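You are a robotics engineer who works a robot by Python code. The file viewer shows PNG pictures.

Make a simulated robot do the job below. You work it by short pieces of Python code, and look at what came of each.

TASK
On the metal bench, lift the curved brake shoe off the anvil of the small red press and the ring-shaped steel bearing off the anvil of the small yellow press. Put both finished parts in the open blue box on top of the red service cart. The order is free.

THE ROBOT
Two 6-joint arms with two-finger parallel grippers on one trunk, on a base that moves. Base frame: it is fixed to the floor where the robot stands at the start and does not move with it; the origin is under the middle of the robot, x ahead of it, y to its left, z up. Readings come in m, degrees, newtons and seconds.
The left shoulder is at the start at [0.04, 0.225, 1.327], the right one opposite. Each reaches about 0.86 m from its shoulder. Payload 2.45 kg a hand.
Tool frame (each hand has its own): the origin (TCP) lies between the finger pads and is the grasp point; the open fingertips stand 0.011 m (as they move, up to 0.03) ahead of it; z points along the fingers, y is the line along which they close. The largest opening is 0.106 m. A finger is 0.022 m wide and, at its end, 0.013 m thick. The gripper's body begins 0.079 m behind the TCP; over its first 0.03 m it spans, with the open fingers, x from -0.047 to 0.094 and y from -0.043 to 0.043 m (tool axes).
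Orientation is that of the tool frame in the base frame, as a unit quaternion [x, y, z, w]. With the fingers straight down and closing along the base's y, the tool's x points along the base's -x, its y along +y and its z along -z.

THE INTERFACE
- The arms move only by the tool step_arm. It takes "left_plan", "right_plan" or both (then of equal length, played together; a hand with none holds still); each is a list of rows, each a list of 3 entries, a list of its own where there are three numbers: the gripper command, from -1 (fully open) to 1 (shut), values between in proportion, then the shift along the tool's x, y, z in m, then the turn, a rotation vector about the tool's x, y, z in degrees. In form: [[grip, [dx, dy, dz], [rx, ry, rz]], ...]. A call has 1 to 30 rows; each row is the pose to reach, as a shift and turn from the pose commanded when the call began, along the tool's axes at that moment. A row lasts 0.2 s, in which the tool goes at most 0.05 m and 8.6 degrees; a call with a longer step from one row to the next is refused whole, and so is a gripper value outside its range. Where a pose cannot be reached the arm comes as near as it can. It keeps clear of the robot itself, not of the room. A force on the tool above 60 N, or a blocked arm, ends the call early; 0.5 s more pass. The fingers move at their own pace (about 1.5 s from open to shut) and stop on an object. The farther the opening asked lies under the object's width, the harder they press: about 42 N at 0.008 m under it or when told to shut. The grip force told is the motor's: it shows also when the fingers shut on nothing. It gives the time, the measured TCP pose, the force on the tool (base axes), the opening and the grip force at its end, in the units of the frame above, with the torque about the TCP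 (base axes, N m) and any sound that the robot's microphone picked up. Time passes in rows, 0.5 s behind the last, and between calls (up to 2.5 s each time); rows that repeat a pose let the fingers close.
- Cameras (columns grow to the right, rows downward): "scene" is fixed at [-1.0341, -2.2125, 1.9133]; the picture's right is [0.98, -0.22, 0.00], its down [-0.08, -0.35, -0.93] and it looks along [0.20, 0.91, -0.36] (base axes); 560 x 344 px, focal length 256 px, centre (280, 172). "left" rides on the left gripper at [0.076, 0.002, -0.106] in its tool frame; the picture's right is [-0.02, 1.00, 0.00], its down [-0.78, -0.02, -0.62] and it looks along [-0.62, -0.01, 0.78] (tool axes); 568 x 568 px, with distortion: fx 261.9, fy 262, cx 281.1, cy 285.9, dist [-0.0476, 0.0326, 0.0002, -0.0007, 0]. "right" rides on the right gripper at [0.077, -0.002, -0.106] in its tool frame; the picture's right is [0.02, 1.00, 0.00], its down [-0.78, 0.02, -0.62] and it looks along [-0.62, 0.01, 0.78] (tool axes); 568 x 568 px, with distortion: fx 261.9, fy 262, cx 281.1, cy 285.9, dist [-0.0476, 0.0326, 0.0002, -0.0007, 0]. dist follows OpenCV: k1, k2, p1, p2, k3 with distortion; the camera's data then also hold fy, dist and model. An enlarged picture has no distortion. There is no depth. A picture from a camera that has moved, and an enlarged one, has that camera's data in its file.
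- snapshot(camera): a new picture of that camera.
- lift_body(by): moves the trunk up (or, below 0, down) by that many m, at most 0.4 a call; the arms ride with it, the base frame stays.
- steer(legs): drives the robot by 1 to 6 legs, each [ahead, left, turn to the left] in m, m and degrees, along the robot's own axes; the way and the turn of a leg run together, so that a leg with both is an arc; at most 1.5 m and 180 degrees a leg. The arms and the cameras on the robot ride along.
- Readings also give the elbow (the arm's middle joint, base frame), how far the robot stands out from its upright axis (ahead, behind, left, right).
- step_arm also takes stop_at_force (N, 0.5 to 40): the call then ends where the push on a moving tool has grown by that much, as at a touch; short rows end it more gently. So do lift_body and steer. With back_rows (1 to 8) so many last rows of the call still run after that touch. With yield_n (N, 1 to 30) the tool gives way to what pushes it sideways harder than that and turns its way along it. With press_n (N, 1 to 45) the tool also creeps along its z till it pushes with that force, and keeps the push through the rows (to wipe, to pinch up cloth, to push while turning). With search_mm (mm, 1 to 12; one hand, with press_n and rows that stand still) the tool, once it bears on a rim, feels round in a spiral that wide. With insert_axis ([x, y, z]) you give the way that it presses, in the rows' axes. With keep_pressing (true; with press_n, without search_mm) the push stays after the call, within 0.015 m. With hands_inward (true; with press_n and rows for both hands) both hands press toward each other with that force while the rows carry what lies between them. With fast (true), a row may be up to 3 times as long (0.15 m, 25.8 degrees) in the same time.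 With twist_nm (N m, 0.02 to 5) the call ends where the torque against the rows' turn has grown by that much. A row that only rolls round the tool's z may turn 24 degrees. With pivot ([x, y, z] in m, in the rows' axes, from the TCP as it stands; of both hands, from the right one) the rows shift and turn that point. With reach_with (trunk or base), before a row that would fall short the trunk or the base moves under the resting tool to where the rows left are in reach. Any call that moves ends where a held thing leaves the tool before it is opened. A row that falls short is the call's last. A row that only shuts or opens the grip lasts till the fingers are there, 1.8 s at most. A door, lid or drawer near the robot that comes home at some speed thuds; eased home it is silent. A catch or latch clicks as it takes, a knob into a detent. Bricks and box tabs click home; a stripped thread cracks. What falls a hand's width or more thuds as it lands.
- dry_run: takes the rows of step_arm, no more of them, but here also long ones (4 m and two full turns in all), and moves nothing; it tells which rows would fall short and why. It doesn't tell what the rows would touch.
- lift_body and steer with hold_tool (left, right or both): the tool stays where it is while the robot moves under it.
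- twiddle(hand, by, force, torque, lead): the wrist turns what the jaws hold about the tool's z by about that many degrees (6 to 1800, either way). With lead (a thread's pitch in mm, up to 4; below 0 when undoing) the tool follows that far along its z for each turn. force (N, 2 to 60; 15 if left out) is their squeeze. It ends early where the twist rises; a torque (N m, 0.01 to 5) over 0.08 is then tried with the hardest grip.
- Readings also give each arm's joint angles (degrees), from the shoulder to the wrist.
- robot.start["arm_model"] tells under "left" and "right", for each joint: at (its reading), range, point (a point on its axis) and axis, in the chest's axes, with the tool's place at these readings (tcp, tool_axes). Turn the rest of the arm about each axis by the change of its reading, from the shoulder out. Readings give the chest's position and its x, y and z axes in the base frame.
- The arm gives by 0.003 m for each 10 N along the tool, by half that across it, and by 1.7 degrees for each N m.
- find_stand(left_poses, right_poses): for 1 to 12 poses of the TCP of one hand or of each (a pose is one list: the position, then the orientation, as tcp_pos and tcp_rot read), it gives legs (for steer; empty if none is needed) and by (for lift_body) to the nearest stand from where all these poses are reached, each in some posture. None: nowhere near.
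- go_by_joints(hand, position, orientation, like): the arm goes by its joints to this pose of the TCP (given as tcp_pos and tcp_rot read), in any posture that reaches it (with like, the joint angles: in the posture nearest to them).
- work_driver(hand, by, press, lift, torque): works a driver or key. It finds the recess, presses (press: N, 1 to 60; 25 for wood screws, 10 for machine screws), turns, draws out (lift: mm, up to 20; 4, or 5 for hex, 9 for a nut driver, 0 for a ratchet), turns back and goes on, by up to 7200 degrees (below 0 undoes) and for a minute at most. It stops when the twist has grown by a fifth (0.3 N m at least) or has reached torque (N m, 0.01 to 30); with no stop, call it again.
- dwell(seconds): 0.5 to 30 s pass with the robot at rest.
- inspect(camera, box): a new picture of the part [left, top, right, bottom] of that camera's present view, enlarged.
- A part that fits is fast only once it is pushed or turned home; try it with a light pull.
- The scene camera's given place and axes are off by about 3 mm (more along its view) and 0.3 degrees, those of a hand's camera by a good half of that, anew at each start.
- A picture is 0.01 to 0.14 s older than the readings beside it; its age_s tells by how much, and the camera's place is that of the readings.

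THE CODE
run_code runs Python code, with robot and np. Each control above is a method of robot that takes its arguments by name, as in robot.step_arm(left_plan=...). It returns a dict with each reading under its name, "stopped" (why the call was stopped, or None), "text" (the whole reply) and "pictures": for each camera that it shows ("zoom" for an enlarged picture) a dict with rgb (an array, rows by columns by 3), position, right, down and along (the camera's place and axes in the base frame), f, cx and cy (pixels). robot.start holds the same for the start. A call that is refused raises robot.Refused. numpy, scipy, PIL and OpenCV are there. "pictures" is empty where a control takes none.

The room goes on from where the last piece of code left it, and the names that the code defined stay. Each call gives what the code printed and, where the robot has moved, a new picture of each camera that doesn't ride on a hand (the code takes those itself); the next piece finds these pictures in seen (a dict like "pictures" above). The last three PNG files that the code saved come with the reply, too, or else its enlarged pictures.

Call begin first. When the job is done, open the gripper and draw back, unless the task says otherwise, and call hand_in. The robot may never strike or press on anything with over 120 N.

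Request:
begin()

```text
The code runs in /workdir/runs/start0.
time_s: 0.0
left_tcp_pos: [0.5119, 0.2255, 1.148]
left_tcp_rot: [0.0, 1.0, 0.001, 0.001]
left_contact_force: [-0.2, -0.6, 0.1]
left_moment: [0.03, 0.01, -0.03]
left_opening: 0.1061
left_grip_force: 0.0
left_joint angles: [141.7, 0.0, 0.0, 95.9, 0.0, -45.7, 0.0]
left_elbow: [0.2648, 0.2257, 1.5633]
right_tcp_pos: [0.3628, -0.3793, 1.1468]
right_tcp_rot: [0.001, 1.0, -0.002, -0.001]
right_contact_force: [0.5, -0.1, 0.6]
right_moment: [-0.01, -0.01, -0.02]
right_opening: 0.1063
right_grip_force: 0.1
right_joint angles: [169.6, 58.4, 0.0, 122.3, -68.0, -64.9, 30.3]
right_elbow: [0.1007, -0.5013, 1.4871]
trunk travel left (down, up): [-0.438, 0.067]
robot x, y, heading: [0.0014, -0.0018, -0.1]
stands out: [0.559, 0.342, 0.388, 0.582]
chest position: [-0.0001, -0.0005, 1.327]
chest axes: [[1.0, 0.0, 0.0002], [0.0, 1.0, 0.0], [-0.0002, 0.0, 1.0]]
at 0 s; pictures: scene
```

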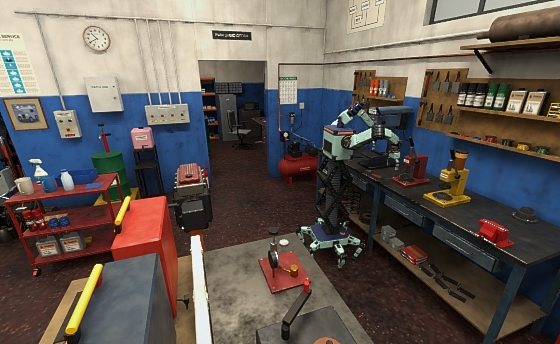

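```python
from PIL import Image
print(robot.start.keys())
print(robot.start['arm_model'])
r=robot.inspect(camera="scene", box=[370,120,510,230]); Image.fromarray(r['pictures']['zoom']['rgb']).save('a.png')
r=robot.inspect(camera="scene", box=[0,140,150,280]); Image.fromarray(r['pictures']['zoom']['rgb']).save('b.png')
l=robot.snapshot(camera="left"); rr=robot.snapshot(camera="right")
Image.fromarray(np.hstack([l['pictures']['left']['rgb'],rr['pictures']['right']['rgb']])).save('c.png')
print({k:v for k,v in rr['pictures']['right'].items() if k!='rgb'})
print(rr.keys())
```

```text
dict_keys(['stopped', 'text', 'time_s', 'left_tcp_pos', 'left_tcp_rot', 'left_contact_force', 'left_moment', 'left_opening', 'left_grip_force', 'left_joint angles', 'left_elbow', 'right_tcp_pos', 'right_tcp_rot', 'right_contact_force', 'right_moment', 'right_opening', 'right_grip_force', 'right_joint angles', 'right_elbow', 'trunk travel left (down, up)', 'robot x, y, heading', 'stands out', 'chest position', 'chest axes', 'pictures', 'arm_model'])
{'left': {'at': [141.66, 0.0, 0.0, 95.9, -0.04, -45.7, 0.04], 'range': [[-66.0, 170.0], [-23.0, 147.0], [0.0, 0.0], [2.0, 144.0], [-164.0, 164.0], [-115.0, 115.0], [-172.0, 172.0]], 'point': [[0.0402, 0.155, 0.0], [0.0402, 0.225, 0.0], [0.1007, 0.2251, 0.0765], [0.2654, 0.2251, 0.2364], [0.3586, 0.2251, 0.1875], [0.5119, 0.2251, 0.0381], [0.512, 0.2251, -0.0169]], 'axis': [[0.0, -1.0, 0.0], [-0.7843, 0.0, 0.6204], [0.0, 0.0, 0.0], [0.0, 1.0, -0.0001], [-0.7163, 0.0, 0.6978], [-0.0004, -1.0, -0.0004], [-0.0009, -0.0004, 1.0]], 'slides': [False, False, False, False, False, False, False], 'tcp': [0.5121, 0.2251, -0.1789], 'tool_axes': [[-1.0, -0.0003, -0.0009], [-0.0003, 1.0, 0.0004], [0.0009, 0.0004, -1.0]]}, 'right': {'at': [169.6, 58.43, 0.0, 122.33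, -67.99, -64.85, 30.27], 'range': [[-66.0, 170.0], [-23.0, 147.0], [0.0, 0.0], [2.0, 144.0], [-164.0, 164.0], [-115.0, 115.0], [-172.0, 172.0]], 'point': [[0.0402, -0.155, 0.0], [0.0402, -0.225, 0.0], [0.0494, -0.3081, 0.0502], [0.1005, -0.502, 0.162], [0.1973, -0.4776, 0.129], [0.3644, -0.3801, 0.0373], [0.3642, -0.3802, -0.0177]], 'axis': [[0.0, -1.0, 0.0], [0.9835, 0.0, -0.1807], [0.0, 0.0, 0.0], [0.154, 0.5235, 0.838], [0.7804, 0.4557, -0.4281], [0.5041, -0.8637, -0.0003], [-0.0031, -0.0015, -1.0]], 'slides': [False, False, False, False, False, False, False], 'tcp': [0.3637, -0.3804, -0.1797], 'tool_axes': [[-1.0, 0.0, 0.0031], [0.0, 1.0, -0.0015], [-0.0031, -0.0015, -1.0]]}}
{'position': array([ 0.2879, -0.3831,  1.2539]), 'right': array([-2.110e-02,  9.998e-01, -9.000e-04]), 'down': array([0.784 , 0.0172, 0.6206]), 'along': array([ 0.6205,  0.0123, -0.7841]), 'f': 261.9, 'cx': 281.1, 'cy': 285.9, 'fy': 262.0, 'dist': array([-0.0476,  0.0326,  0.0002, -0.0007,  0.    ]), 'model': 'radial', 'age_s': 0.086}
dict_keys(['stopped', 'text', 'taken', 'pictures'])
at 0 s; pictures: a.png, b.png, c.png
```

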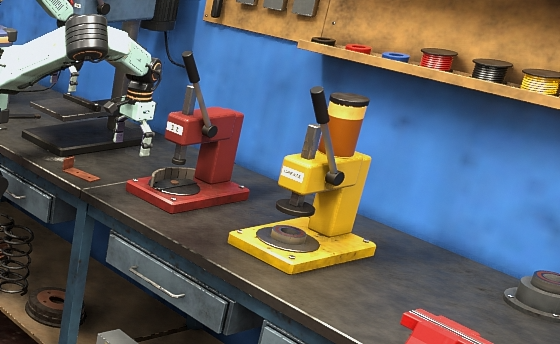

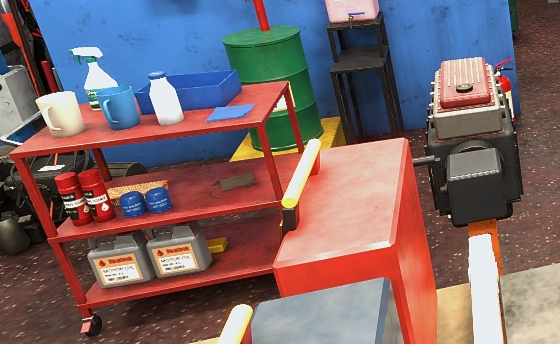

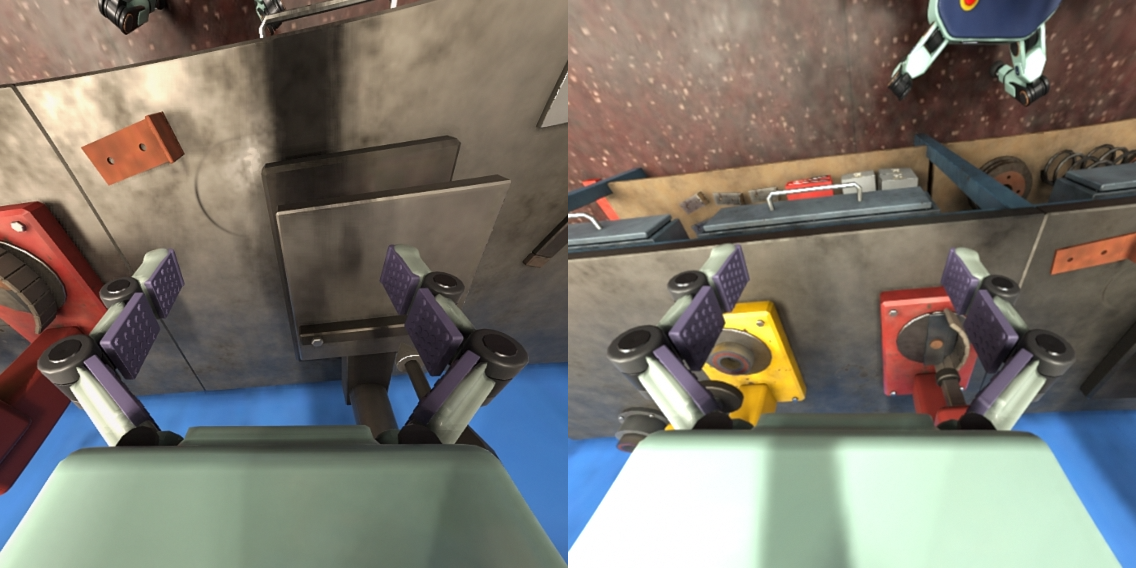

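```python
import cv2
from scipy.spatial.transform import Rotation as R
def sv(p,name): Image.fromarray(p['rgb']).save(name)
def zoom(cam,box,name=None):
    p=robot.inspect(camera=cam,box=box)['pictures']['zoom']
    if name: sv(p,name)
    return p
def snap(cam,name=None):
    p=robot.snapshot(camera=cam)['pictures'][cam]
    if name: sv(p,name)
    return p
def ray(p,u,v):
    if p.get('dist') is not None and np.any(p['dist']):
        K=np.array([[p['f'],0,p['cx']],[0,p.get('fy',p['f']),p['cy']],[0,0,1]])
        x,y=cv2.undistortPoints(np.array([[[u,v]]],float),K,np.array(p['dist']))[0,0]
    else:
        x=(u-p['cx'])/p['f']; y=(v-p['cy'])/p.get('fy',p['f'])
    d=x*np.array(p['right'])+y*np.array(p['down'])+np.array(p['along'])
    return np.array(p['position']),d/np.linalg.norm(d)
def onz(p,u,v,z):
    o,d=ray(p,u,v); return o+d*(z-o[2])/d[2]
def tri(obs):
    A=np.zeros((3,3));b=np.zeros(3)
    rs=[ray(*o) for o in obs]
    for o,d in rs:
        M=np.eye(3)-np.outer(d,d);A+=M;b+=M@o
    X=np.linalg.solve(A,b)
    return X,[round(float(np.linalg.norm(np.cross(X-o,d))),4) for o,d in rs]
def proj(p,X):
    X=np.atleast_2d(X)-np.array(p['position'])
    c=np.stack([X@np.array(p['right']),X@np.array(p['down']),X@np.array(p['along'])],1)
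    K=np.array([[p['f'],0,p['cx']],[0,p.get('fy',p['f']),p['cy']],[0,0,1]])
    dist=np.array(p['dist']) if p.get('dist') is not None else np.zeros(5)
    return cv2.projectPoints(c,np.zeros(3),np.zeros(3),K,dist)[0][:,0]
z1=zoom('scene',[385,140,445,195],'a.png')
z2=zoom('scene',[415,140,485,215],'b.png')
z3=zoom('right',[295,270,435,430],'c.png')
for z in (z1,z2,z3): print({k:v for k,v in z.items() if k!='rgb'}, z['rgb'].shape)
R0=snap('right'); L0=snap('left'); S0=snap('scene')
```

```text
{'position': array([-1.0341, -2.2125,  1.9133]), 'right': array([ 0.9763, -0.2164,  0.    ]), 'down': array([-0.0783, -0.3532, -0.9323]), 'along': array([ 0.2017,  0.9102, -0.3618]), 'f': 1601.3, 'cx': -564.4, 'cy': 200.1, 'age_s': 0.071} (344, 560, 3)
{'position': array([-1.0341, -2.2125,  1.9133]), 'right': array([ 0.9763, -0.2164,  0.    ]), 'down': array([-0.0783, -0.3532, -0.9323]), 'along': array([ 0.2017,  0.9102, -0.3618]), 'f': 1174.3, 'cx': -499.7, 'cy': 146.8, 'age_s': 0.071} (344, 560, 3)
{'position': array([ 0.2879, -0.3831,  1.2539]), 'right': array([-2.110e-02,  9.998e-01, -9.000e-04]), 'down': array([0.784 , 0.0172, 0.6206]), 'along': array([ 0.6205,  0.0123, -0.7841]), 'f': 914.1, 'cx': -14.1, 'cy': 56.2, 'age_s': 0.086} (568, 568, 3)
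at 0 s; pictures: a.png, b.png, c.png
```

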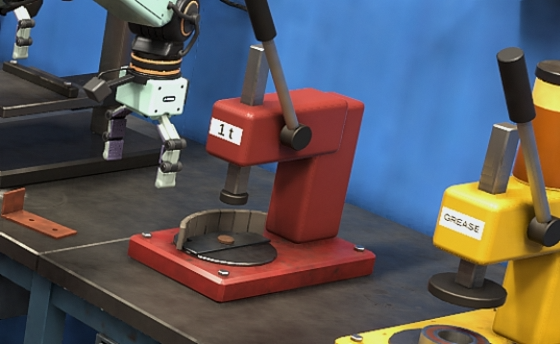

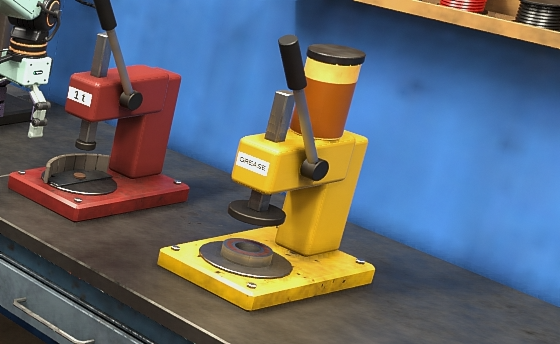

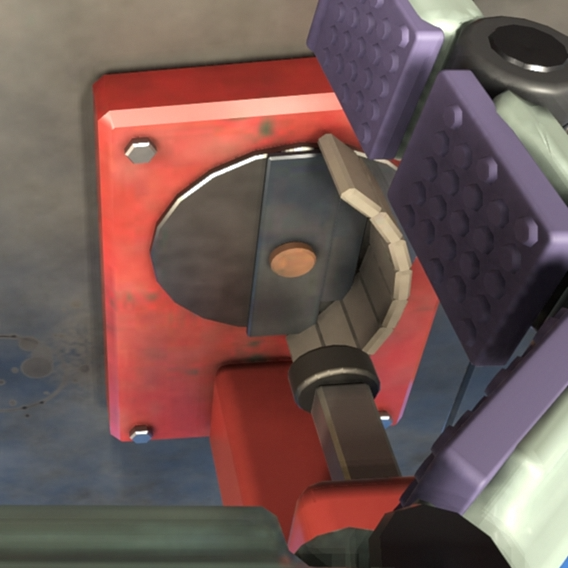

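```python
print('rivet',tri([(z1,226,240),(z3,293,258)]))
print('bolt fr',tri([(z1,223,273),(z3,141,150)]))
print('bolt br',tri([(z1,359,249),(z3,141,434)]))
print('plate corner top fr',tri([(z1,222,287),(z3,104,118)]))
print('plate corner bot fr',tri([(z1,220,302),(z3,95,77)]))
print('shoe front top',tri([(z1,184,220),(z3,349,195)]))
z4=zoom('right',[110,280,260,440],'a.png')
z5=zoom('left',[0,190,130,400],'b.png')
z6=zoom('scene',[300,80,440,275],'c.png')
```

```text
rivet (array([ 0.6769108 , -0.21212572,  0.94075705]), [0.0057, 0.0057])
bolt fr (array([ 0.60699636, -0.30126988,  0.93037207]), [0.0045, 0.0045])
bolt br (array([ 0.87963933, -0.26498309,  0.9278313 ]), [0.0051, 0.0051])
plate corner top fr (array([ 0.5962323 , -0.31894433,  0.91692686]), [0.003, 0.003])
plate corner bot fr (array([ 0.59214887, -0.32258572,  0.8931864 ]), [0.0053, 0.0053])
shoe front top (array([ 0.58170242, -0.22357781,  0.98691479]), [0.0081, 0.0081])
at 0 s; pictures: a.png, b.png, c.png
```

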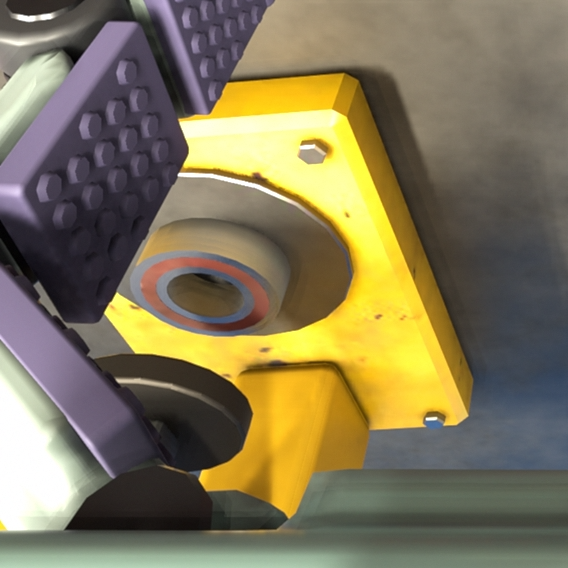

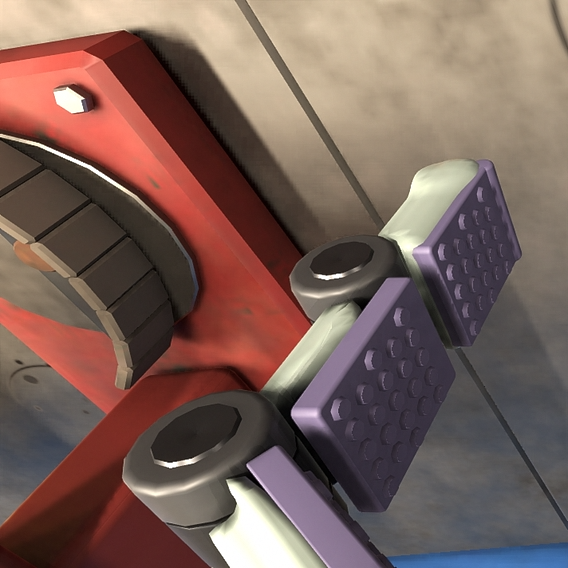

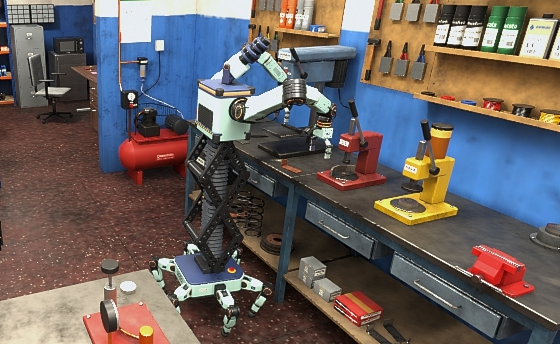

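```python
np.set_printoptions(precision=4,suppress=True)
for uv in [(2,258),(280,228),(566,201)]: print('bench edge',onz(R0,*uv,0.893))
print('bolt fl', tri([(z1,146,235),(z5,72,100)]))
print('rivet', tri([(z3,293,258),(z5,33,256)]), tri([(z1,226,240),(z5,33,256)]))
print('bearing', tri([(z2,247,246),(z4,204,293)]))
print('y bolt fl', tri([(z2,175,247),(z4,313,153)]))
zc=zoom('scene',[0,150,140,290],'a.png')
zd=zoom('scene',[100,150,380,344],'b.png')
Image.fromarray(S0['rgb']).resize((1680,1032),Image.LANCZOS).save('c.png')
```

```text
bench edge [ 0.5251 -0.8351  0.893 ]
bench edge [ 0.4629 -0.3814  0.893 ]
bench edge [0.4125 0.0202 0.893 ]
bolt fl (array([ 0.5904, -0.1373,  0.9276]), [0.0049, 0.0049])
rivet (array([ 0.6767, -0.2095,  0.935 ]), [0.0009, 0.0009]) (array([ 0.68  , -0.2099,  0.9398]), [0.0048, 0.0048])
bearing (array([ 0.7265, -0.6065,  0.9563]), [0.0056, 0.0056])
y bolt fl (array([ 0.6385, -0.5366,  0.9316]), [0.0046, 0.0046])
at 0 s; pictures: a.png, b.png, c.png
```

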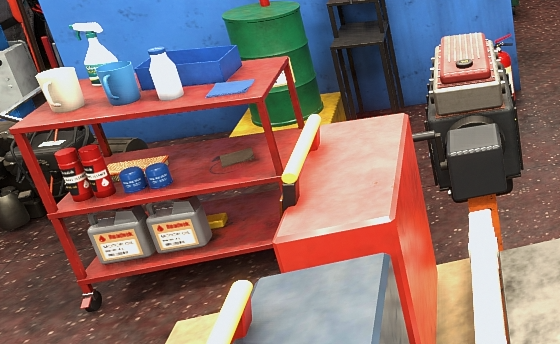

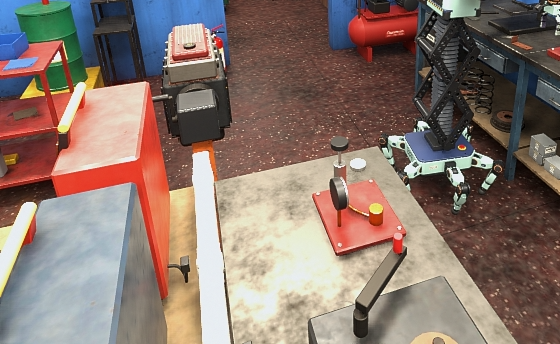

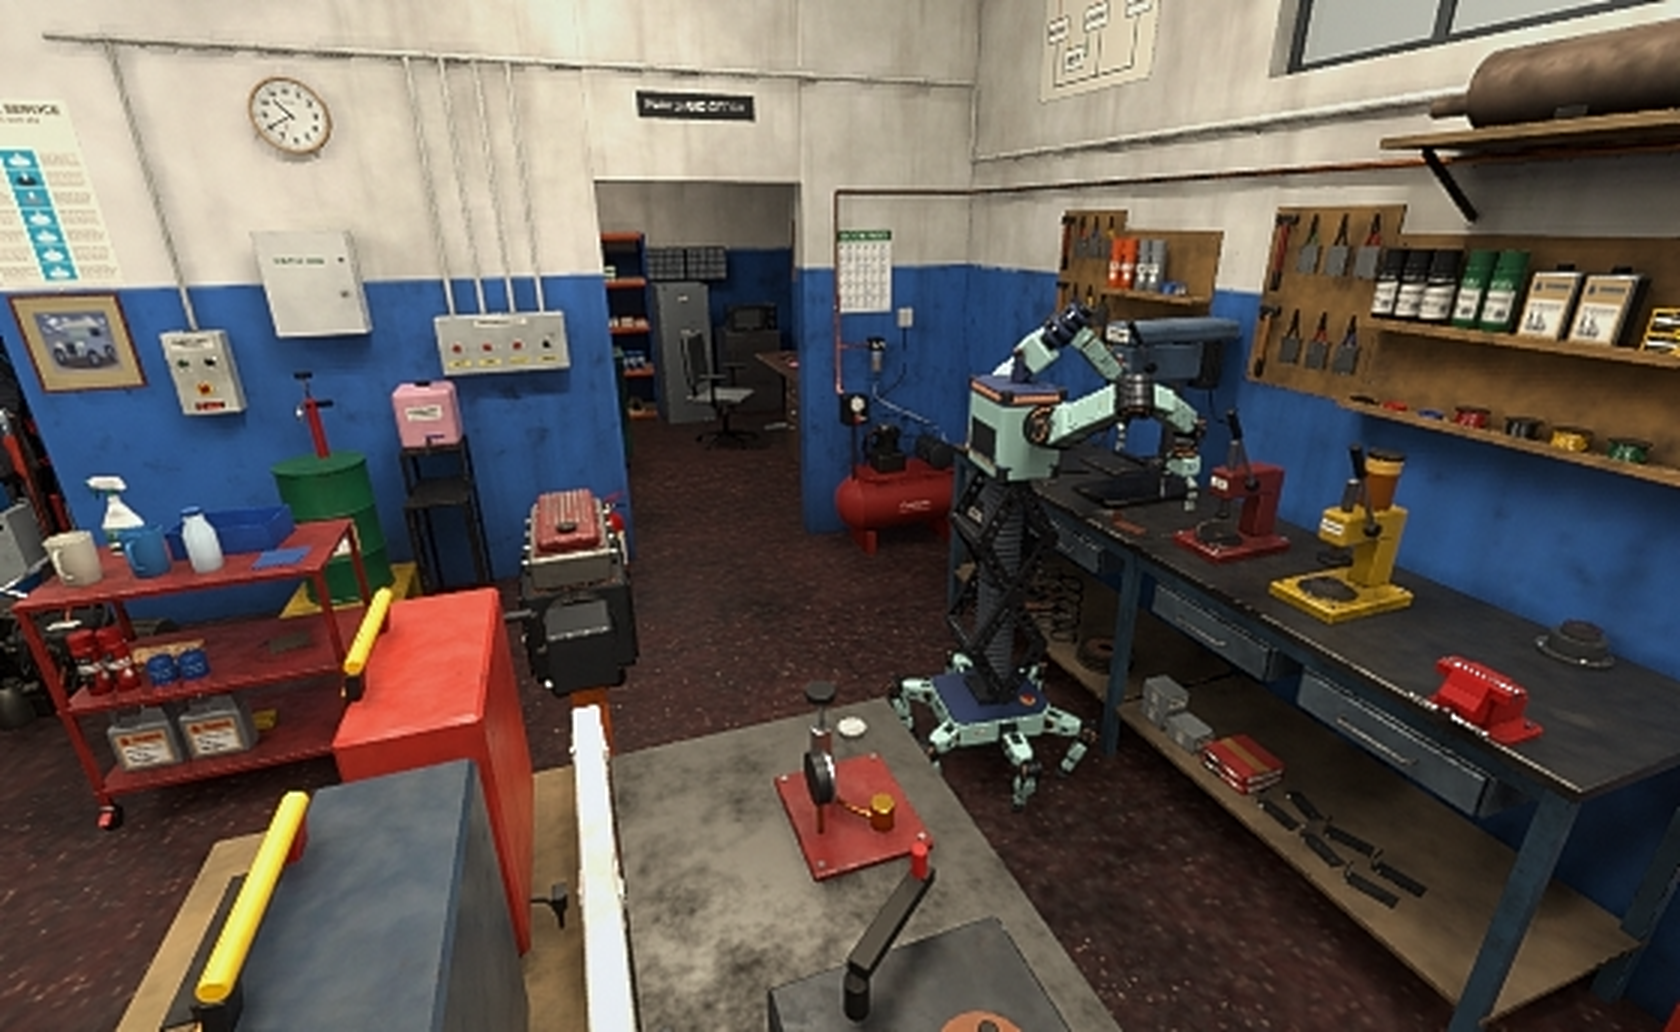

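```python
def S(u,v,z): return onz(S0,u/3,v/3,z)
print('cart wheel',S(108,828,0))
for z in (0.8,0.85,0.9,0.95):
    print(z,'cart top',S(15,605,z),S(315,566,z),S(352,520,z), 'box',S(230,540,z))
for z in (0.6,0.8,1.0): print(z,'engine',S(565,520,z),S(530,690,z),S(635,660,z))
for z in (0.8,0.9): print(z,'table',S(890,700,z),S(610,755,z),S(1110,1030,z), S(215,842,z))
print('wall',S(490,585,0),S(805,530,0),S(630,565,0))
print('bench leg',S(1110,752,0), 'compressor',S(868,553,0))
print('drum',S(420,600,0), S(415,563,0.15))
```

```text
cart wheel [-2.9993  0.3013  0.    ]
0.8 cart top [-3.0627  0.3981  0.8   ] [-2.2747  0.5151  0.8   ] [-2.3065  0.9631  0.8   ] box [-2.675   0.8376  0.8   ]
0.85 cart top [-2.9716  0.2808  0.85  ] [-2.2189  0.3926  0.85  ] [-2.2494  0.8205  0.85  ] box [-2.6013  0.7006  0.85  ]
0.9 cart top [-2.8805  0.1636  0.9   ] [-2.1632  0.2701  0.9   ] [-2.1922  0.6779  0.9   ] box [-2.5276  0.5636  0.9   ]
0.95 cart top [-2.7894  0.0463  0.95  ] [-2.1075  0.1476  0.95  ] [-2.1351  0.5353  0.95  ] box [-2.4539  0.4267  0.95  ]
0.6 engine [-1.5653  1.3186  0.6   ] [-1.5157 -0.1096  0.6   ] [-1.2142 -0.0056  0.6   ]
0.8 engine [-1.4844  0.7809  0.8   ] [-1.4423 -0.4299  0.8   ] [-1.1868 -0.3417  0.8   ]
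1.0 engine [-1.4035  0.2431  1.    ] [-1.369  -0.7501  1.    ] [-1.1593 -0.6777  1.    ]
0.8 table [-0.5651 -0.6686  0.8   ] [-1.2306 -0.7352  0.8   ] [-0.4778 -1.5374  0.8   ] [-1.9542 -0.8364  0.8   ]
0.9 table [-0.6072 -0.8073  0.9   ] [-1.2129 -0.8679  0.9   ] [-0.5278 -1.5981  0.9   ] [-1.8715 -0.96    0.9   ]
wall [-2.1088  1.9832  0.    ] [-0.2473  2.4022  0.    ] [-1.3532  2.0877  0.    ]
bench leg [ 0.5031 -0.0711 -0.    ] compressor [0.0645 1.9522 0.    ]
drum [-2.44    1.8714  0.    ] [-2.4796  2.0324  0.15  ]
at 0 s; pictures: none, as the robot has not moved
```

```python
ST={'r':robot.start}
G={'left':-1.0,'right':-1.0}
def upd(r):
    if 'left_tcp_pos' in r: ST['r']=r
    return r
def pose(h):
    r=ST['r']; return np.array(r[h+'_tcp_pos']),R.from_quat(r[h+'_tcp_rot'])
def orient(yaw,pitch,roll=0):
    a,p=np.radians([yaw,pitch])
    z=np.array([np.cos(p)*np.cos(a),np.cos(p)*np.sin(a),-np.sin(p)]); y=np.array([-np.sin(a),np.cos(a),0]); x=np.cross(y,z)
    return R.from_matrix(np.stack([x,y,z],1))*R.from_rotvec([0,0,np.radians(roll)])
def rows(h,P,Q=None,g=None,step=0.03,astep=6,n=None,hold=0):
    p,q=pose(h)
    if Q is None: Q=q
    if P is None: P=p
    d=q.inv().apply(np.array(P)-p); rv=np.degrees((q.inv()*Q).as_rotvec())
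    if n is None: n=max(1,int(np.ceil(max(np.linalg.norm(d)/step,np.linalg.norm(rv)/astep))))
    g=G[h] if g is None else g
    out=[[float(g),(d*i/n).tolist(),(rv*i/n).tolist()] for i in range(1,n+1)]
    return out+[out[-1]]*hold
def brief(r,hs=('left','right')):
    print('t',r.get('time_s'),'stopped',r['stopped'],'base',r.get('robot x, y, heading'),'chest',r.get('chest position'),'out',r.get('stands out'))
    for h in hs:
        print(' ',h,r[h+'_tcp_pos'],r[h+'_tcp_rot'],'F',r[h+'_contact_force'],'M',r[h+'_moment'],'op',r[h+'_opening'],'gf',r[h+'_grip_force'],'J',r[h+'_joint angles'],'el',r[h+'_elbow'])
    for l in r['text'].split('\n'):
        if any(w in l.lower() for w in ('sound','short','heard','thud','click','bump')): print('  !!',l)
def dry(h,P,Q=None,**k):
    r=robot.dry_run(**{h+'_plan':rows(h,P,Q,n=k.get('n',10))}); print(r['text']); return r
def move(h,P,Q=None,g=None,step=0.03,astep=6,hold=0,quiet=False,**k):
    if g is not None: G[h]=g
    rw=rows(h,P,Q,step=step,astep=astep,hold=hold)
    if len(rw)>30:
        p,q=pose(h); P=p if P is None else np.array(P); Q=q if Q is None else Q
        r=move(h,(p+P)/2,q*R.from_rotvec((q.inv()*Q).as_rotvec()/2),step=step,astep=astep,quiet=True,**k)
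        if r['stopped']: brief(r,(h,)); return r
        return move(h,P,Q,step=step,astep=astep,hold=hold,quiet=quiet,**k)
    r=upd(robot.step_arm(**{h+'_plan':rw},**k))
    if not quiet: brief(r,(h,))
    return r
dry('left',[0.33,0.27,1.17])
dry('right',[0.40,-0.30,1.10],orient(15,60))
```

```text
every row is in reach
right hand would fall short: row 4, 5, 6 (row 4: joint 1 at its end (1 is at the shoulder); short by 0.007 m and 4.0 degrees; another posture of the arm reaches the last pose; with reach_with the robot looks for a place from which the rows are in reach)
at 0 s; pictures: scene
```

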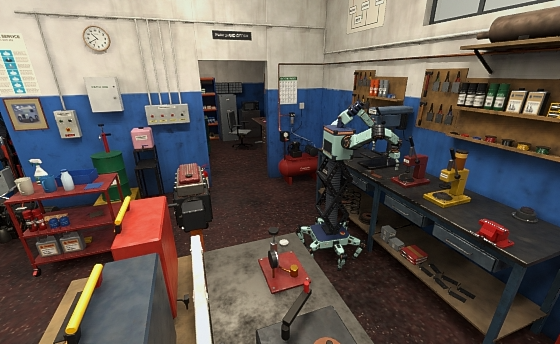

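```python
from scipy.optimize import least_squares
AM=robot.start['arm_model']
def fk(h,q,pts=False):
    m=AM[h]; Rm=np.eye(3); t=np.zeros(3); P=[]
    for i in range(7):
        a=np.array(m['axis'][i]); p=np.array(m['point'][i]); P.append(Rm@p+t)
        if np.linalg.norm(a)<0.5: continue
        Ri=R.from_rotvec(a/np.linalg.norm(a)*np.radians(q[i]-m['at'][i])).as_matrix()
        t=Rm@(p-Ri@p)+t; Rm=Rm@Ri
    T=Rm@np.array(m['tcp'])+t; M=Rm@np.array(m['tool_axes']).T
    return (T,M,P) if pts else (T,M)
def chest():
    r=ST['r']; return np.array(r['chest position']),np.array(r['chest axes']).T
def ik(h,P,Q,q0=None,ch=None):
    c,C=chest() if ch is None else ch
    Pl=C.T@(np.array(P)-c); Ml=C.T@Q.as_matrix()
    idx=[0,1,3,4,5,6]; rg=np.array(AM[h]['range'])[idx]
    q0=np.array(ST['r'][h+'_joint angles'] if q0 is None else q0,float)
    def full(x):
        q=np.zeros(7);q[idx]=x;return q
    def f(x):
        T,M=fk(h,full(x)); return np.r_[T-Pl,0.2*R.from_matrix(Ml.T@M).as_rotvec()]
    s=least_squares(f,np.clip(q0[idx],rg[:,0]+.01,rg[:,1]-.01),bounds=(rg[:,0],rg[:,1]),x_scale=50)
    return full(s.x),float(np.linalg.norm(s.fun))
def allik(h,P,Q,ch=None,n=25):
    rs=np.random.RandomState(0); rg=np.array(AM[h]['range']); out=[]
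    for i in range(n):
        q,e=ik(h,P,Q,rg[:,0]+rs.rand(7)*(rg[:,1]-rg[:,0]),ch)
        if e<2e-3 and not any(np.abs(q-o).max()<3 for o in out): out.append(q)
    return [o.round(0).tolist() for o in out]
r=move('left',[0.36,0.27,1.17])
print(ik('left',*pose('left')))
print(allik('right',[0.40,-0.30,1.10],orient(15,60)))
```

```text
t 1.8 stopped None base [0.0014, -0.0018, -0.1] chest [0.0004, -0.0002, 1.327] out [0.416, 0.342, 0.388, 0.582]
  left [0.3578, 0.2687, 1.1691] [0.0, 1.0, 0.001, 0.002] F [0.2, 0.4, -0.4] M [-0.01, -0.03, 0.0] op 0.1061 gf 0.0 J [165.1, 17.1, 0.0, 129.8, -27.6, -37.7, 17.8] el [0.1505, 0.3191, 1.6194]
(array([165.0678,  17.3981,   0.    , 130.0387, -28.4742, -37.5797,
        18.5697]), 2.2114910383039764e-13)
[[167.0, 79.0, 0.0, 140.0, 64.0, 51.0, -133.0], [167.0, 79.0, 0.0, 140.0, -116.0, -51.0, 47.0]]
at 2 s; pictures: scene
```

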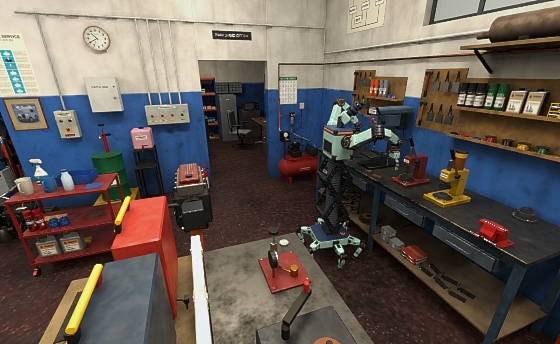

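```python
r=upd(robot.steer(legs=[[0.0,-0.49,0],[0,0,7.5]])); brief(r)
L1=snap('left');R1=snap('right')
Image.fromarray(np.hstack([L1['rgb'],R1['rgb']])).save('a.png')
```

```text
t 10.5 stopped None base [0.003, -0.4887, 7.9] chest [0.0035, -0.4924, 1.3266] out [0.418, 0.336, 0.389, 0.585]
  left [0.3213, -0.1778, 1.1703] [-0.068, 0.998, 0.002, 0.0] F [0.6, 0.0, -0.4] M [0.03, 0.04, 0.0] op 0.1061 gf 0.2 J [165.0, 16.9, 0.0, 129.7, -27.4, -37.8, 17.7] el [0.1064, -0.153, 1.618]
  right [0.4165, -0.8196, 1.1452] [-0.069, 0.998, 0.001, -0.001] F [-0.7, 0.0, 0.6] M [0.04, 0.05, -0.03] op 0.1063 gf 0.0 J [169.5, 58.4, 0.0, 122.3, -68.0, -64.8, 30.3] el [0.1715, -0.9735, 1.4879]
at 10 s; pictures: scene, a.png
```

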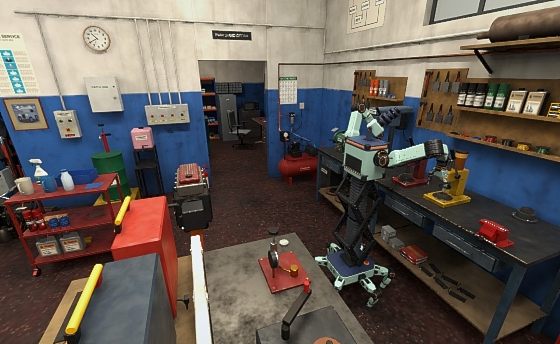

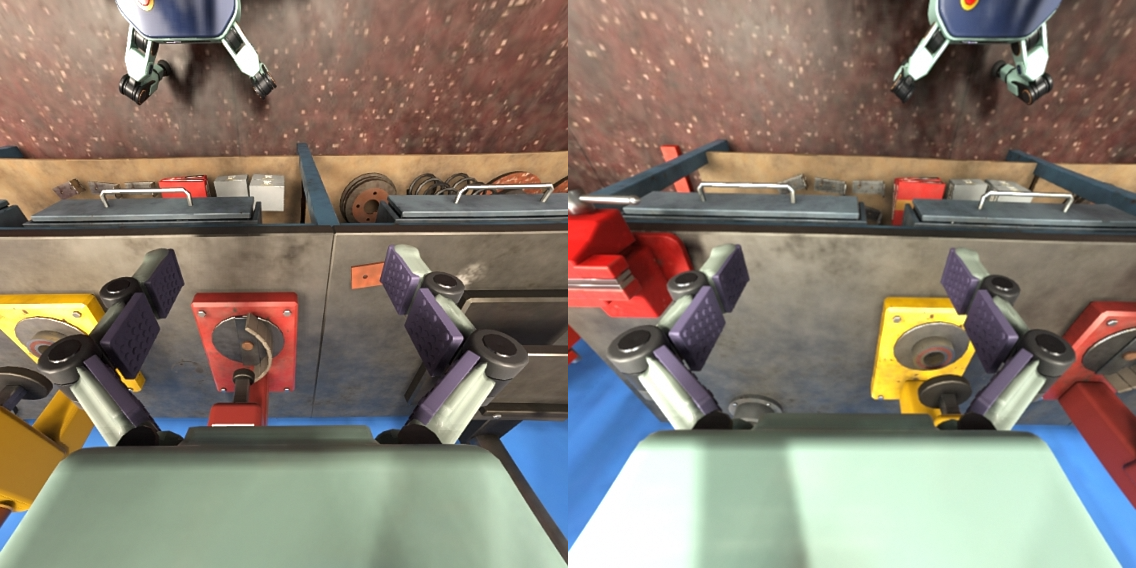

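```python
zl1=zoom('left',[175,285,315,435],'a.png')
zr1=zoom('right',[290,285,440,435],'b.png')
PSI=7.6
U=np.array([np.cos(np.radians(PSI)),np.sin(np.radians(PSI)),0]);V=np.array([-U[1],U[0],0]);Z=np.array([0,0,1.])
def B(u,v,z): return u*U+v*V+z*Z
def toB(X): X=np.array(X); return np.stack([X@U,X@V,X@Z],-1)
print(toB(pose('left')[0]),toB(pose('right')[0]))
for h,v in (('left',-0.27),('right',-0.70)):
  for P,Q in [(B(0.47,v,1.06),orient(PSI,60)),(B(0.50,v,1.02),orient(PSI,45)),(B(0.64,v,0.945),orient(PSI,40)),(B(0.64,v,0.945),orient(PSI,25,180))]:
    print(h,allik(h,P,Q,n=15))
```

```text
[ 0.295  -0.2187  1.1703] [ 0.3044 -0.8675  1.1452]
left [[135.0, -2.0, 0.0, 116.0, -4.0, 11.0, 6.0]]
left [[123.0, -2.0, 0.0, 114.0, 0.0, 36.0, 2.0]]
left [[100.0, -1.0, 0.0, 72.0, 1.0, 23.0, -0.0]]
left []
right [[135.0, -3.0, 0.0, 116.0, -3.0, 11.0, 6.0]]
right [[123.0, -3.0, 0.0, 114.0, 1.0, 36.0, 2.0]]
right [[100.0, -1.0, 0.0, 73.0, 3.0, 23.0, -2.0]]
right []
at 10 s; pictures: a.png, b.png
```

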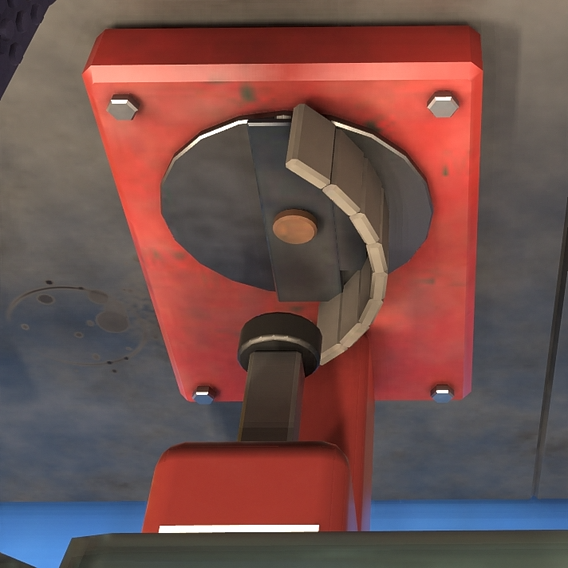

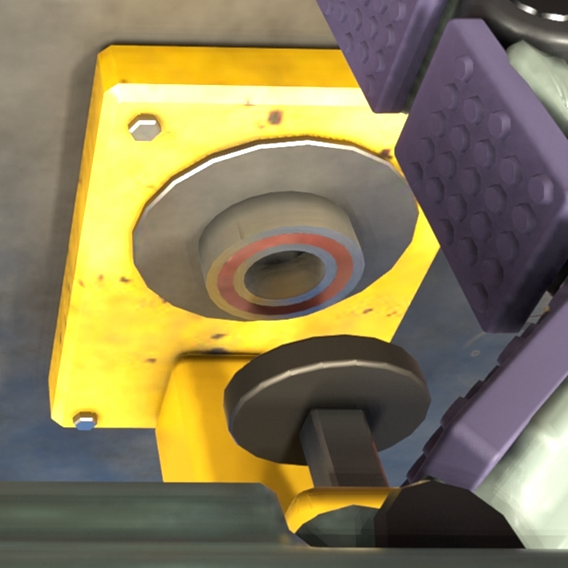

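```python
d1=dry('left',B(0.47,-0.29,1.06),orient(PSI,60)); d2=dry('right',B(0.47,-0.70,1.06),orient(PSI,60))
if 'every row' in d1['text']: move('left',B(0.47,-0.29,1.06),orient(PSI,60))
if 'every row' in d2['text']: move('right',B(0.47,-0.70,1.06),orient(PSI,60))
L2=snap('left');R2=snap('right')
Image.fromarray(np.hstack([L2['rgb'],R2['rgb']])).save('a.png')
```

```text
left hand would fall short: row 8, 9, 10 (row 8: the arm can't take that pose from this posture; short by 0.02 m and 3.0 degrees; another posture of the arm reaches the last pose; with reach_with the robot looks for a place from which the rows are in reach)
right hand would fall short: row 9, 10 (row 9: joint 4 at its end (1 is at the shoulder); short by 0.008 m and 1.0 degrees; another posture of the arm reaches the last pose; with reach_with the robot looks for a place from which the rows are in reach)
at 10 s; pictures: scene, a.png
```

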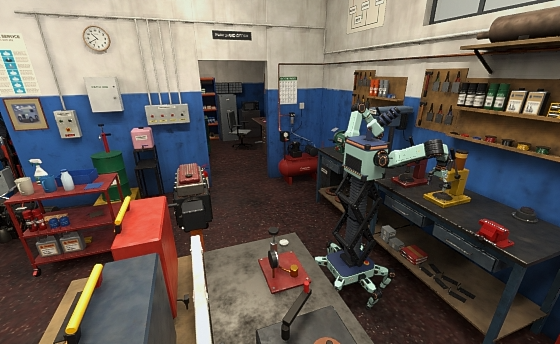

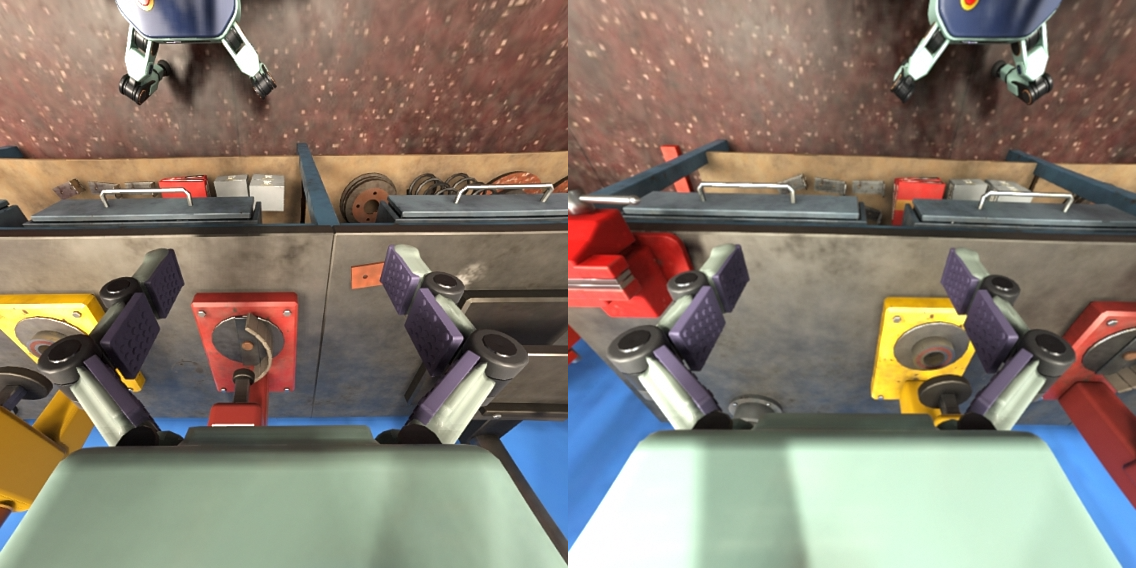

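```python
def jpath(h,q1,n=6):
    c,C=chest(); q0=np.array(ST['r'][h+'_joint angles'])
    for s in np.linspace(0,1,n):
        T,M,P=fk(h,q0+(np.array(q1)-q0)*s,True)
        print('  tcp',toB(c+C@T),'wrist',toB(c+C@P[5]),'z',toB(C@M[:,2]))
print(toB(chest()[0]))
for h,v in (('left',-0.28),('right',-0.70)):
    q,e=ik(h,B(0.47,v,1.06),orient(PSI,60),[135,0,0,116,0,11,0]); print(h,q,e); jpath(h,q)
```

```text
[-0.0617 -0.4885  1.3266]
left [135.0459  -4.8392   0.     115.5149  -7.8535  10.725   12.253 ] 6.419838425819265e-12
  tcp [ 0.2955 -0.2188  1.17  ] wrist [ 0.2955 -0.2194  1.387 ] z [-0.      0.0034 -1.    ]
  tcp [ 0.3342 -0.2283  1.149 ] wrist [ 0.3136 -0.2272  1.365 ] z [ 0.095  -0.0046 -0.9955]
  tcp [ 0.3722 -0.238   1.1273] wrist [ 0.3298 -0.2372  1.3401] z [ 0.1952 -0.0036 -0.9808]
  tcp [ 0.4083 -0.2491  1.105 ] wrist [ 0.3437 -0.2492  1.3122] z [ 0.2978  0.0009 -0.9546]
  tcp [ 0.4413 -0.2628  1.0825] wrist [ 0.3544 -0.2635  1.2813] z [ 0.4002  0.0037 -0.9164]
  tcp [ 0.47 -0.28  1.06] wrist [ 0.3615 -0.2799  1.2479] z [ 0.5    0.    -0.866]
right [135.2897  -3.1406   0.     115.9546  -3.3081  10.7895   6.4141] 1.8620422152406628e-08
  tcp [ 0.3033 -0.8673  1.1452] wrist [ 0.3044 -0.8674  1.3622] z [-0.0052  0.0002 -1.    ]
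  tcp [ 0.3268 -0.8308  1.1398] wrist [ 0.3199 -0.8479  1.356 ] z [ 0.0319  0.0785 -0.9964]
  tcp [ 0.3602 -0.7951  1.1284] wrist [ 0.3365 -0.8204  1.3426] z [ 0.1092  0.1165 -0.9872]
  tcp [ 0.3991 -0.7617  1.11  ] wrist [ 0.3513 -0.7856  1.3203] z [ 0.2204  0.1099 -0.9692]
  tcp [ 0.4377 -0.7307  1.0861] wrist [ 0.3609 -0.7449  1.2885] z [ 0.3544  0.0653 -0.9328]
  tcp [ 0.47 -0.7   1.06] wrist [ 0.3615 -0.7     1.248 ] z [ 0.5    0.    -0.866]
at 10 s; pictures: none, as the robot has not moved
```

```python
def gj(h,P,Q,q0=None):
    q,e=ik(h,P,Q,q0)
    assert e<3e-3,(q,e)
    r=upd(robot.go_by_joints(hand=h,position=list(map(float,P)),orientation=Q.as_quat().tolist(),like=q.tolist())); brief(r,(h,)); return r
gj('left',B(0.47,-0.28,1.06),orient(PSI,60),[135,0,0,116,0,11,0])
gj('right',B(0.47,-0.70,1.06),orient(PSI,60),[135,0,0,116,0,11,0])
L2=snap('left');R2=snap('right')
Image.fromarray(np.hstack([L2['rgb'],R2['rgb']])).save('a.png')
```

```text
t 12.5 stopped None base [0.003, -0.4887, 7.9] chest [0.0019, -0.4909, 1.3254] out [0.549, 0.336, 0.389, 0.583]
  left [0.5032, -0.2162, 1.0584] [-0.064, 0.964, 0.019, 0.258] F [0.4, 0.4, -0.4] M [-0.01, 0.01, -0.02] op 0.1061 gf 0.0 J [134.9, -5.5, 0.0, 115.1, -7.4, 10.5, 12.5] el [0.2642, -0.2601, 1.5338]
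t 15.4 stopped None base [0.003, -0.4886, 7.9] chest [0.0016, -0.4899, 1.3259] out [0.549, 0.336, 0.389, 0.389]
  right [0.5586, -0.6314, 1.0601] [-0.064, 0.964, 0.019, 0.258] F [0.0, 0.4, -0.6] M [0.01, 0.0, -0.01] op 0.1063 gf 0.0 J [135.0, -2.4, 0.0, 115.6, -3.7, 10.8, 6.2] el [0.3187, -0.6587, 1.5351]
at 15 s; pictures: scene, a.png
```

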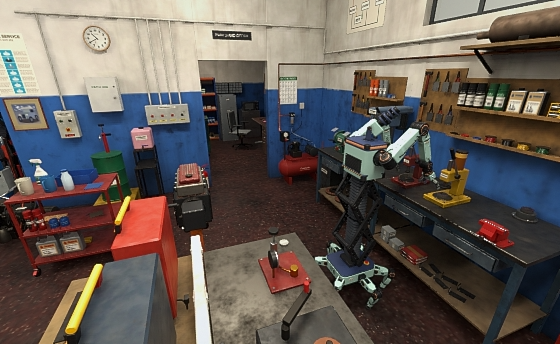

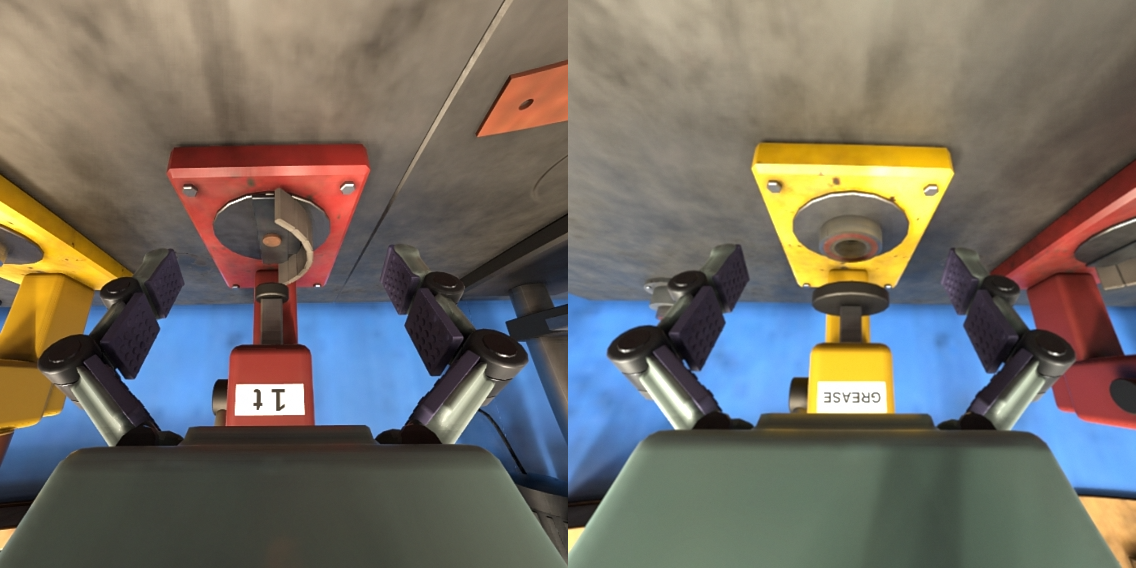

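```python
zl2=zoom('left',[195,165,345,315],'a.png')
zr2=zoom('right',[205,170,365,330],'b.png')
zs2=zoom('scene',[375,130,480,215],'c.png')
```

```text
at 15 s; pictures: a.png, b.png, c.png
```

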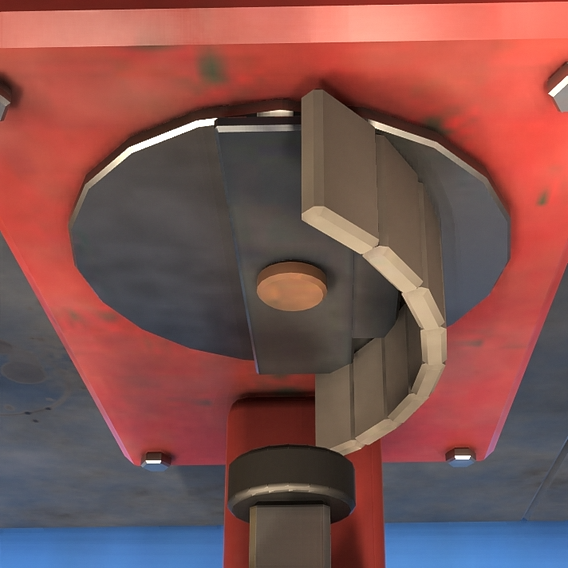

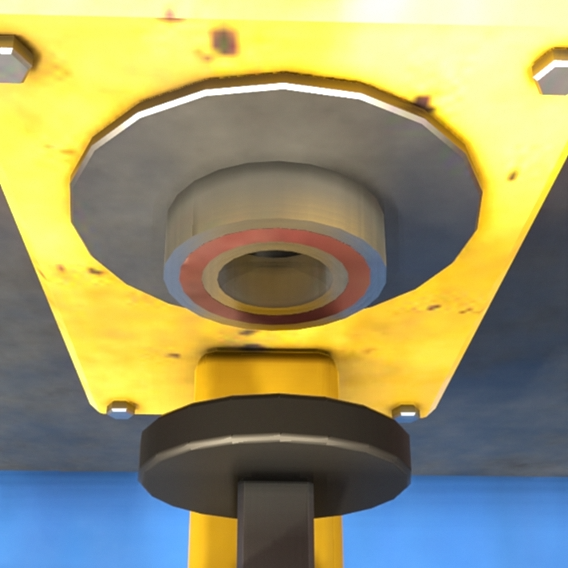

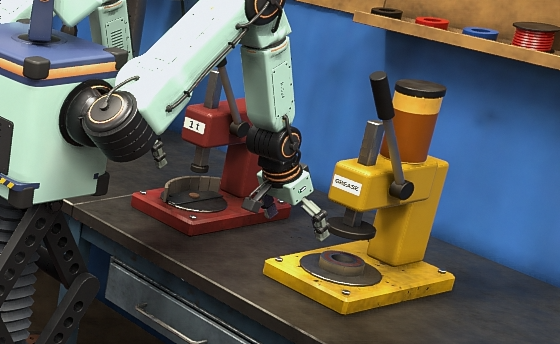

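```python
def T(name,obs):
    X,e=tri(obs); print(name,toB(X),e); return X
riv=T('rivet',[(zl2,292,291),(zl1,294,229),(z3,293,260),(z5,33,256)])
sft=T('shoe front top',[(zl2,311,213),(zl1,293,164),(z3,349,195)])
sfb=T('shoe front bot',[(zl2,314,91),(zl1,300,105),(z3,325,137)])
s2=T('shoe j2 top',[(zl2,372,250),(zl1,327,187),(z3,377,213)])
bc=T('bearing top',[(zr2,275,278),(zr1,285,273),(z4,204,293)])
T('ybolt fr',[(R2,206,186),(zr1,145,128),])
T('ybolt fl',[(R2,363,190),(z4,313,153),])
T('ybolt br',[(zr2,121,411),(zr1,85,422),])
T('rbolt fr',[(L2,190,191),(zl1,123,108),(z3,141,151)])
T('rbolt fl',[(L2,348,188),(zl1,443,105),(z5,72,100)])
zt=sft[2]
for uv in [(311,213),(372,250),(412,290),(434,328),(434,363),(421,394),(394,422),(357,443),(320,452)]: print('rim',toB(onz(zl2,*uv,zt)))
for uv in [(293,164),(327,187),(355,215),(373,244),(379,274),(376,302),(364,328),(345,349),(322,362)]: print('rim1',toB(onz(zl1,*uv,zt)))
for uv in [(164,272),(387,277),(275,227),(275,329)]: print('bearing',toB(onz(zr2,*uv,bc[2])))
for uv in [(202,278),(364,262),(285,227),(285,319)]: print('bearing1',toB(onz(zr1,*uv,bc[2])))
```

```text
rivet [ 0.6434 -0.2943  0.9365] [0.0017, 0.0021, 0.0031, 0.0013]
shoe front top [ 0.5701 -0.2838  0.9571] [0.0002, 0.0003, 0.0002]
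shoe front bot [ 0.5697 -0.2834  0.9172] [0.001, 0.0007, 0.0004]
shoe j2 top [ 0.5852 -0.2681  0.958 ] [0.0011, 0.0008, 0.0015]
bearing top [ 0.6373 -0.6964  0.9496] [0.0013, 0.0009, 0.0014]
ybolt fr [ 0.5613 -0.7753  0.9225] [0.0004, 0.0004]
ybolt fl [ 0.5596 -0.6158  0.9258] [0.0013, 0.0013]
ybolt br [ 0.8309 -0.7768  0.9244] [0.0001, 0.0001]
rbolt fr [ 0.5701 -0.3758  0.9168] [0.001, 0.001, 0.0]
rbolt fl [ 0.563  -0.2112  0.925 ] [0.0013, 0.0007, 0.0006]
rim [ 0.5699 -0.2839  0.9571]
rim [ 0.588  -0.2672  0.9571]
rim [ 0.61   -0.2544  0.9571]
rim [ 0.634  -0.2457  0.9571]
rim [ 0.6591 -0.2435  0.9571]
rim [ 0.6844 -0.2462  0.9571]
rim [ 0.7102 -0.2551  0.9571]
rim [ 0.7315 -0.2696  0.9571]
rim [ 0.7409 -0.2853  0.9571]
rim1 [ 0.5705 -0.2837  0.9571]
rim1 [ 0.5873 -0.2687  0.9571]
rim1 [ 0.6088 -0.2563  0.9571]
rim1 [ 0.6322 -0.2483  0.9571]
rim1 [ 0.6577 -0.2463  0.9571]
rim1 [ 0.6829 -0.2491  0.9571]
rim1 [ 0.7075 -0.257   0.9571]
rim1 [ 0.7284 -0.2691  0.9571]
rim1 [ 0.7417 -0.2836  0.9571]
bearing [ 0.6332 -0.7343  0.9496]
bearing [ 0.6339 -0.656   0.9496]
bearing [ 0.6035 -0.6962  0.9496]
bearing [ 0.676  -0.6943  0.9496]
bearing1 [ 0.6415 -0.7387  0.9496]
bearing1 [ 0.6262 -0.66    0.9496]
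bearing1 [ 0.6002 -0.7057  0.9496]
bearing1 [ 0.6759 -0.6883  0.9496]
at 15 s; pictures: none, as the robot has not moved
```

```python
T('red ram front bottom',[(zl2,292,446),(zl1,281,313)])
T('red ram front top',[(zl2,292,487),(zl1,280,338)])
T('red head front bottom',[(L2,271,346),(zl1,255,443)])
T('red label bl',[(L2,304,384),(zl1,319,525)])
T('red label br',[(L2,236,384),(zl1,160,526)])
T('yel ram front bottom',[(zr2,276,395),(zr1,345,337)])
T('yel ram front top',[(zr2,276,437),(zr1,346,363)])
T('yel shaft',[(zr2,239,482),(zr1,313,410)])
T('yel shaft2',[(zr2,312,482),(zr1,362,410)])
T('yel head front bottom',[(R2,283,344),(zr1,372,489)])
T('web front corner',[(zl2,216,129),(zl1,249,124),(z3,269,158)])
T('web back corner',[(zl2,256,373),(zl1,279,301),(z3,248,334)])
T('bearing front bottom',[(zr2,276,162),(zr1,292,191)])
T('anvil front',[(zr2,281,87),(zr1,306,143)])
T('plate corner',[(R2,184,164),(zr1,106,88)])
for u in (0.6,0.64):
  for uv in [(140,465),(411,470)]:
    o,d=ray(zr2,*uv); s=(u-o@U)/(d@U); print(toB(o+s*d))
  for uv in [(229,497),(356,497)]:
    o,d=ray(zl2,*uv); s=(u-o@U)/(d@U); print('red',toB(o+s*d))
  for uv in [(229,360),(312,360)]:
    o,d=ray(L2,*uv); s=(u-o@U)/(d@U); print('redhead',toB(o+s*d))
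```

```text
red ram front bottom [ 0.6297 -0.2916  0.9994] [0.0004, 0.0004]
red ram front top [ 0.6317 -0.2913  1.0119] [0.0008, 0.0008]
red head front bottom [ 0.6088 -0.2918  1.0746] [0.0003, 0.0003]
red label bl [ 0.6018 -0.2619  1.1102] [0.0, 0.0]
red label br [ 0.6035 -0.323   1.1092] [0.0006, 0.0006]
yel ram front bottom [ 0.5989 -0.6955  1.01  ] [0.0002, 0.0002]
yel ram front top [ 0.6049 -0.6958  1.0198] [0.0009, 0.0009]
yel shaft [ 0.6295 -0.7064  1.0269] [0.0002, 0.0002]
yel shaft2 [ 0.632  -0.6833  1.0255] [0.0005, 0.0005]
yel head front bottom [ 0.6168 -0.6959  1.0689] [0.0023, 0.0023]
web front corner [ 0.5797 -0.3112  0.9202] [0.0003, 0.0005, 0.0005]
web back corner [ 0.7295 -0.3121  0.9229] [0.0014, 0.0008, 0.0017]
bearing front bottom [ 0.6007 -0.6961  0.9265] [0.0001, 0.0001]
anvil front [ 0.57   -0.6954  0.9226] [0.0, 0.0]
plate corner [ 0.5458 -0.7944  0.9105] [0.0011, 0.0011]
[ 0.6    -0.734   1.0316]
[ 0.6    -0.6569  1.0318]
red [ 0.6    -0.3075  1.0263]
red [ 0.6    -0.2733  1.0269]
redhead [ 0.6    -0.3305  1.0884]
redhead [ 0.6    -0.2537  1.0895]
[ 0.64   -0.7392  1.0185]
[ 0.64   -0.6497  1.0188]
red [ 0.64   -0.3122  1.0122]
red [ 0.64   -0.2725  1.013 ]
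redhead [ 0.64   -0.3389  1.0843]
redhead [ 0.64   -0.2498  1.0855]
at 15 s; pictures: none, as the robot has not moved
```

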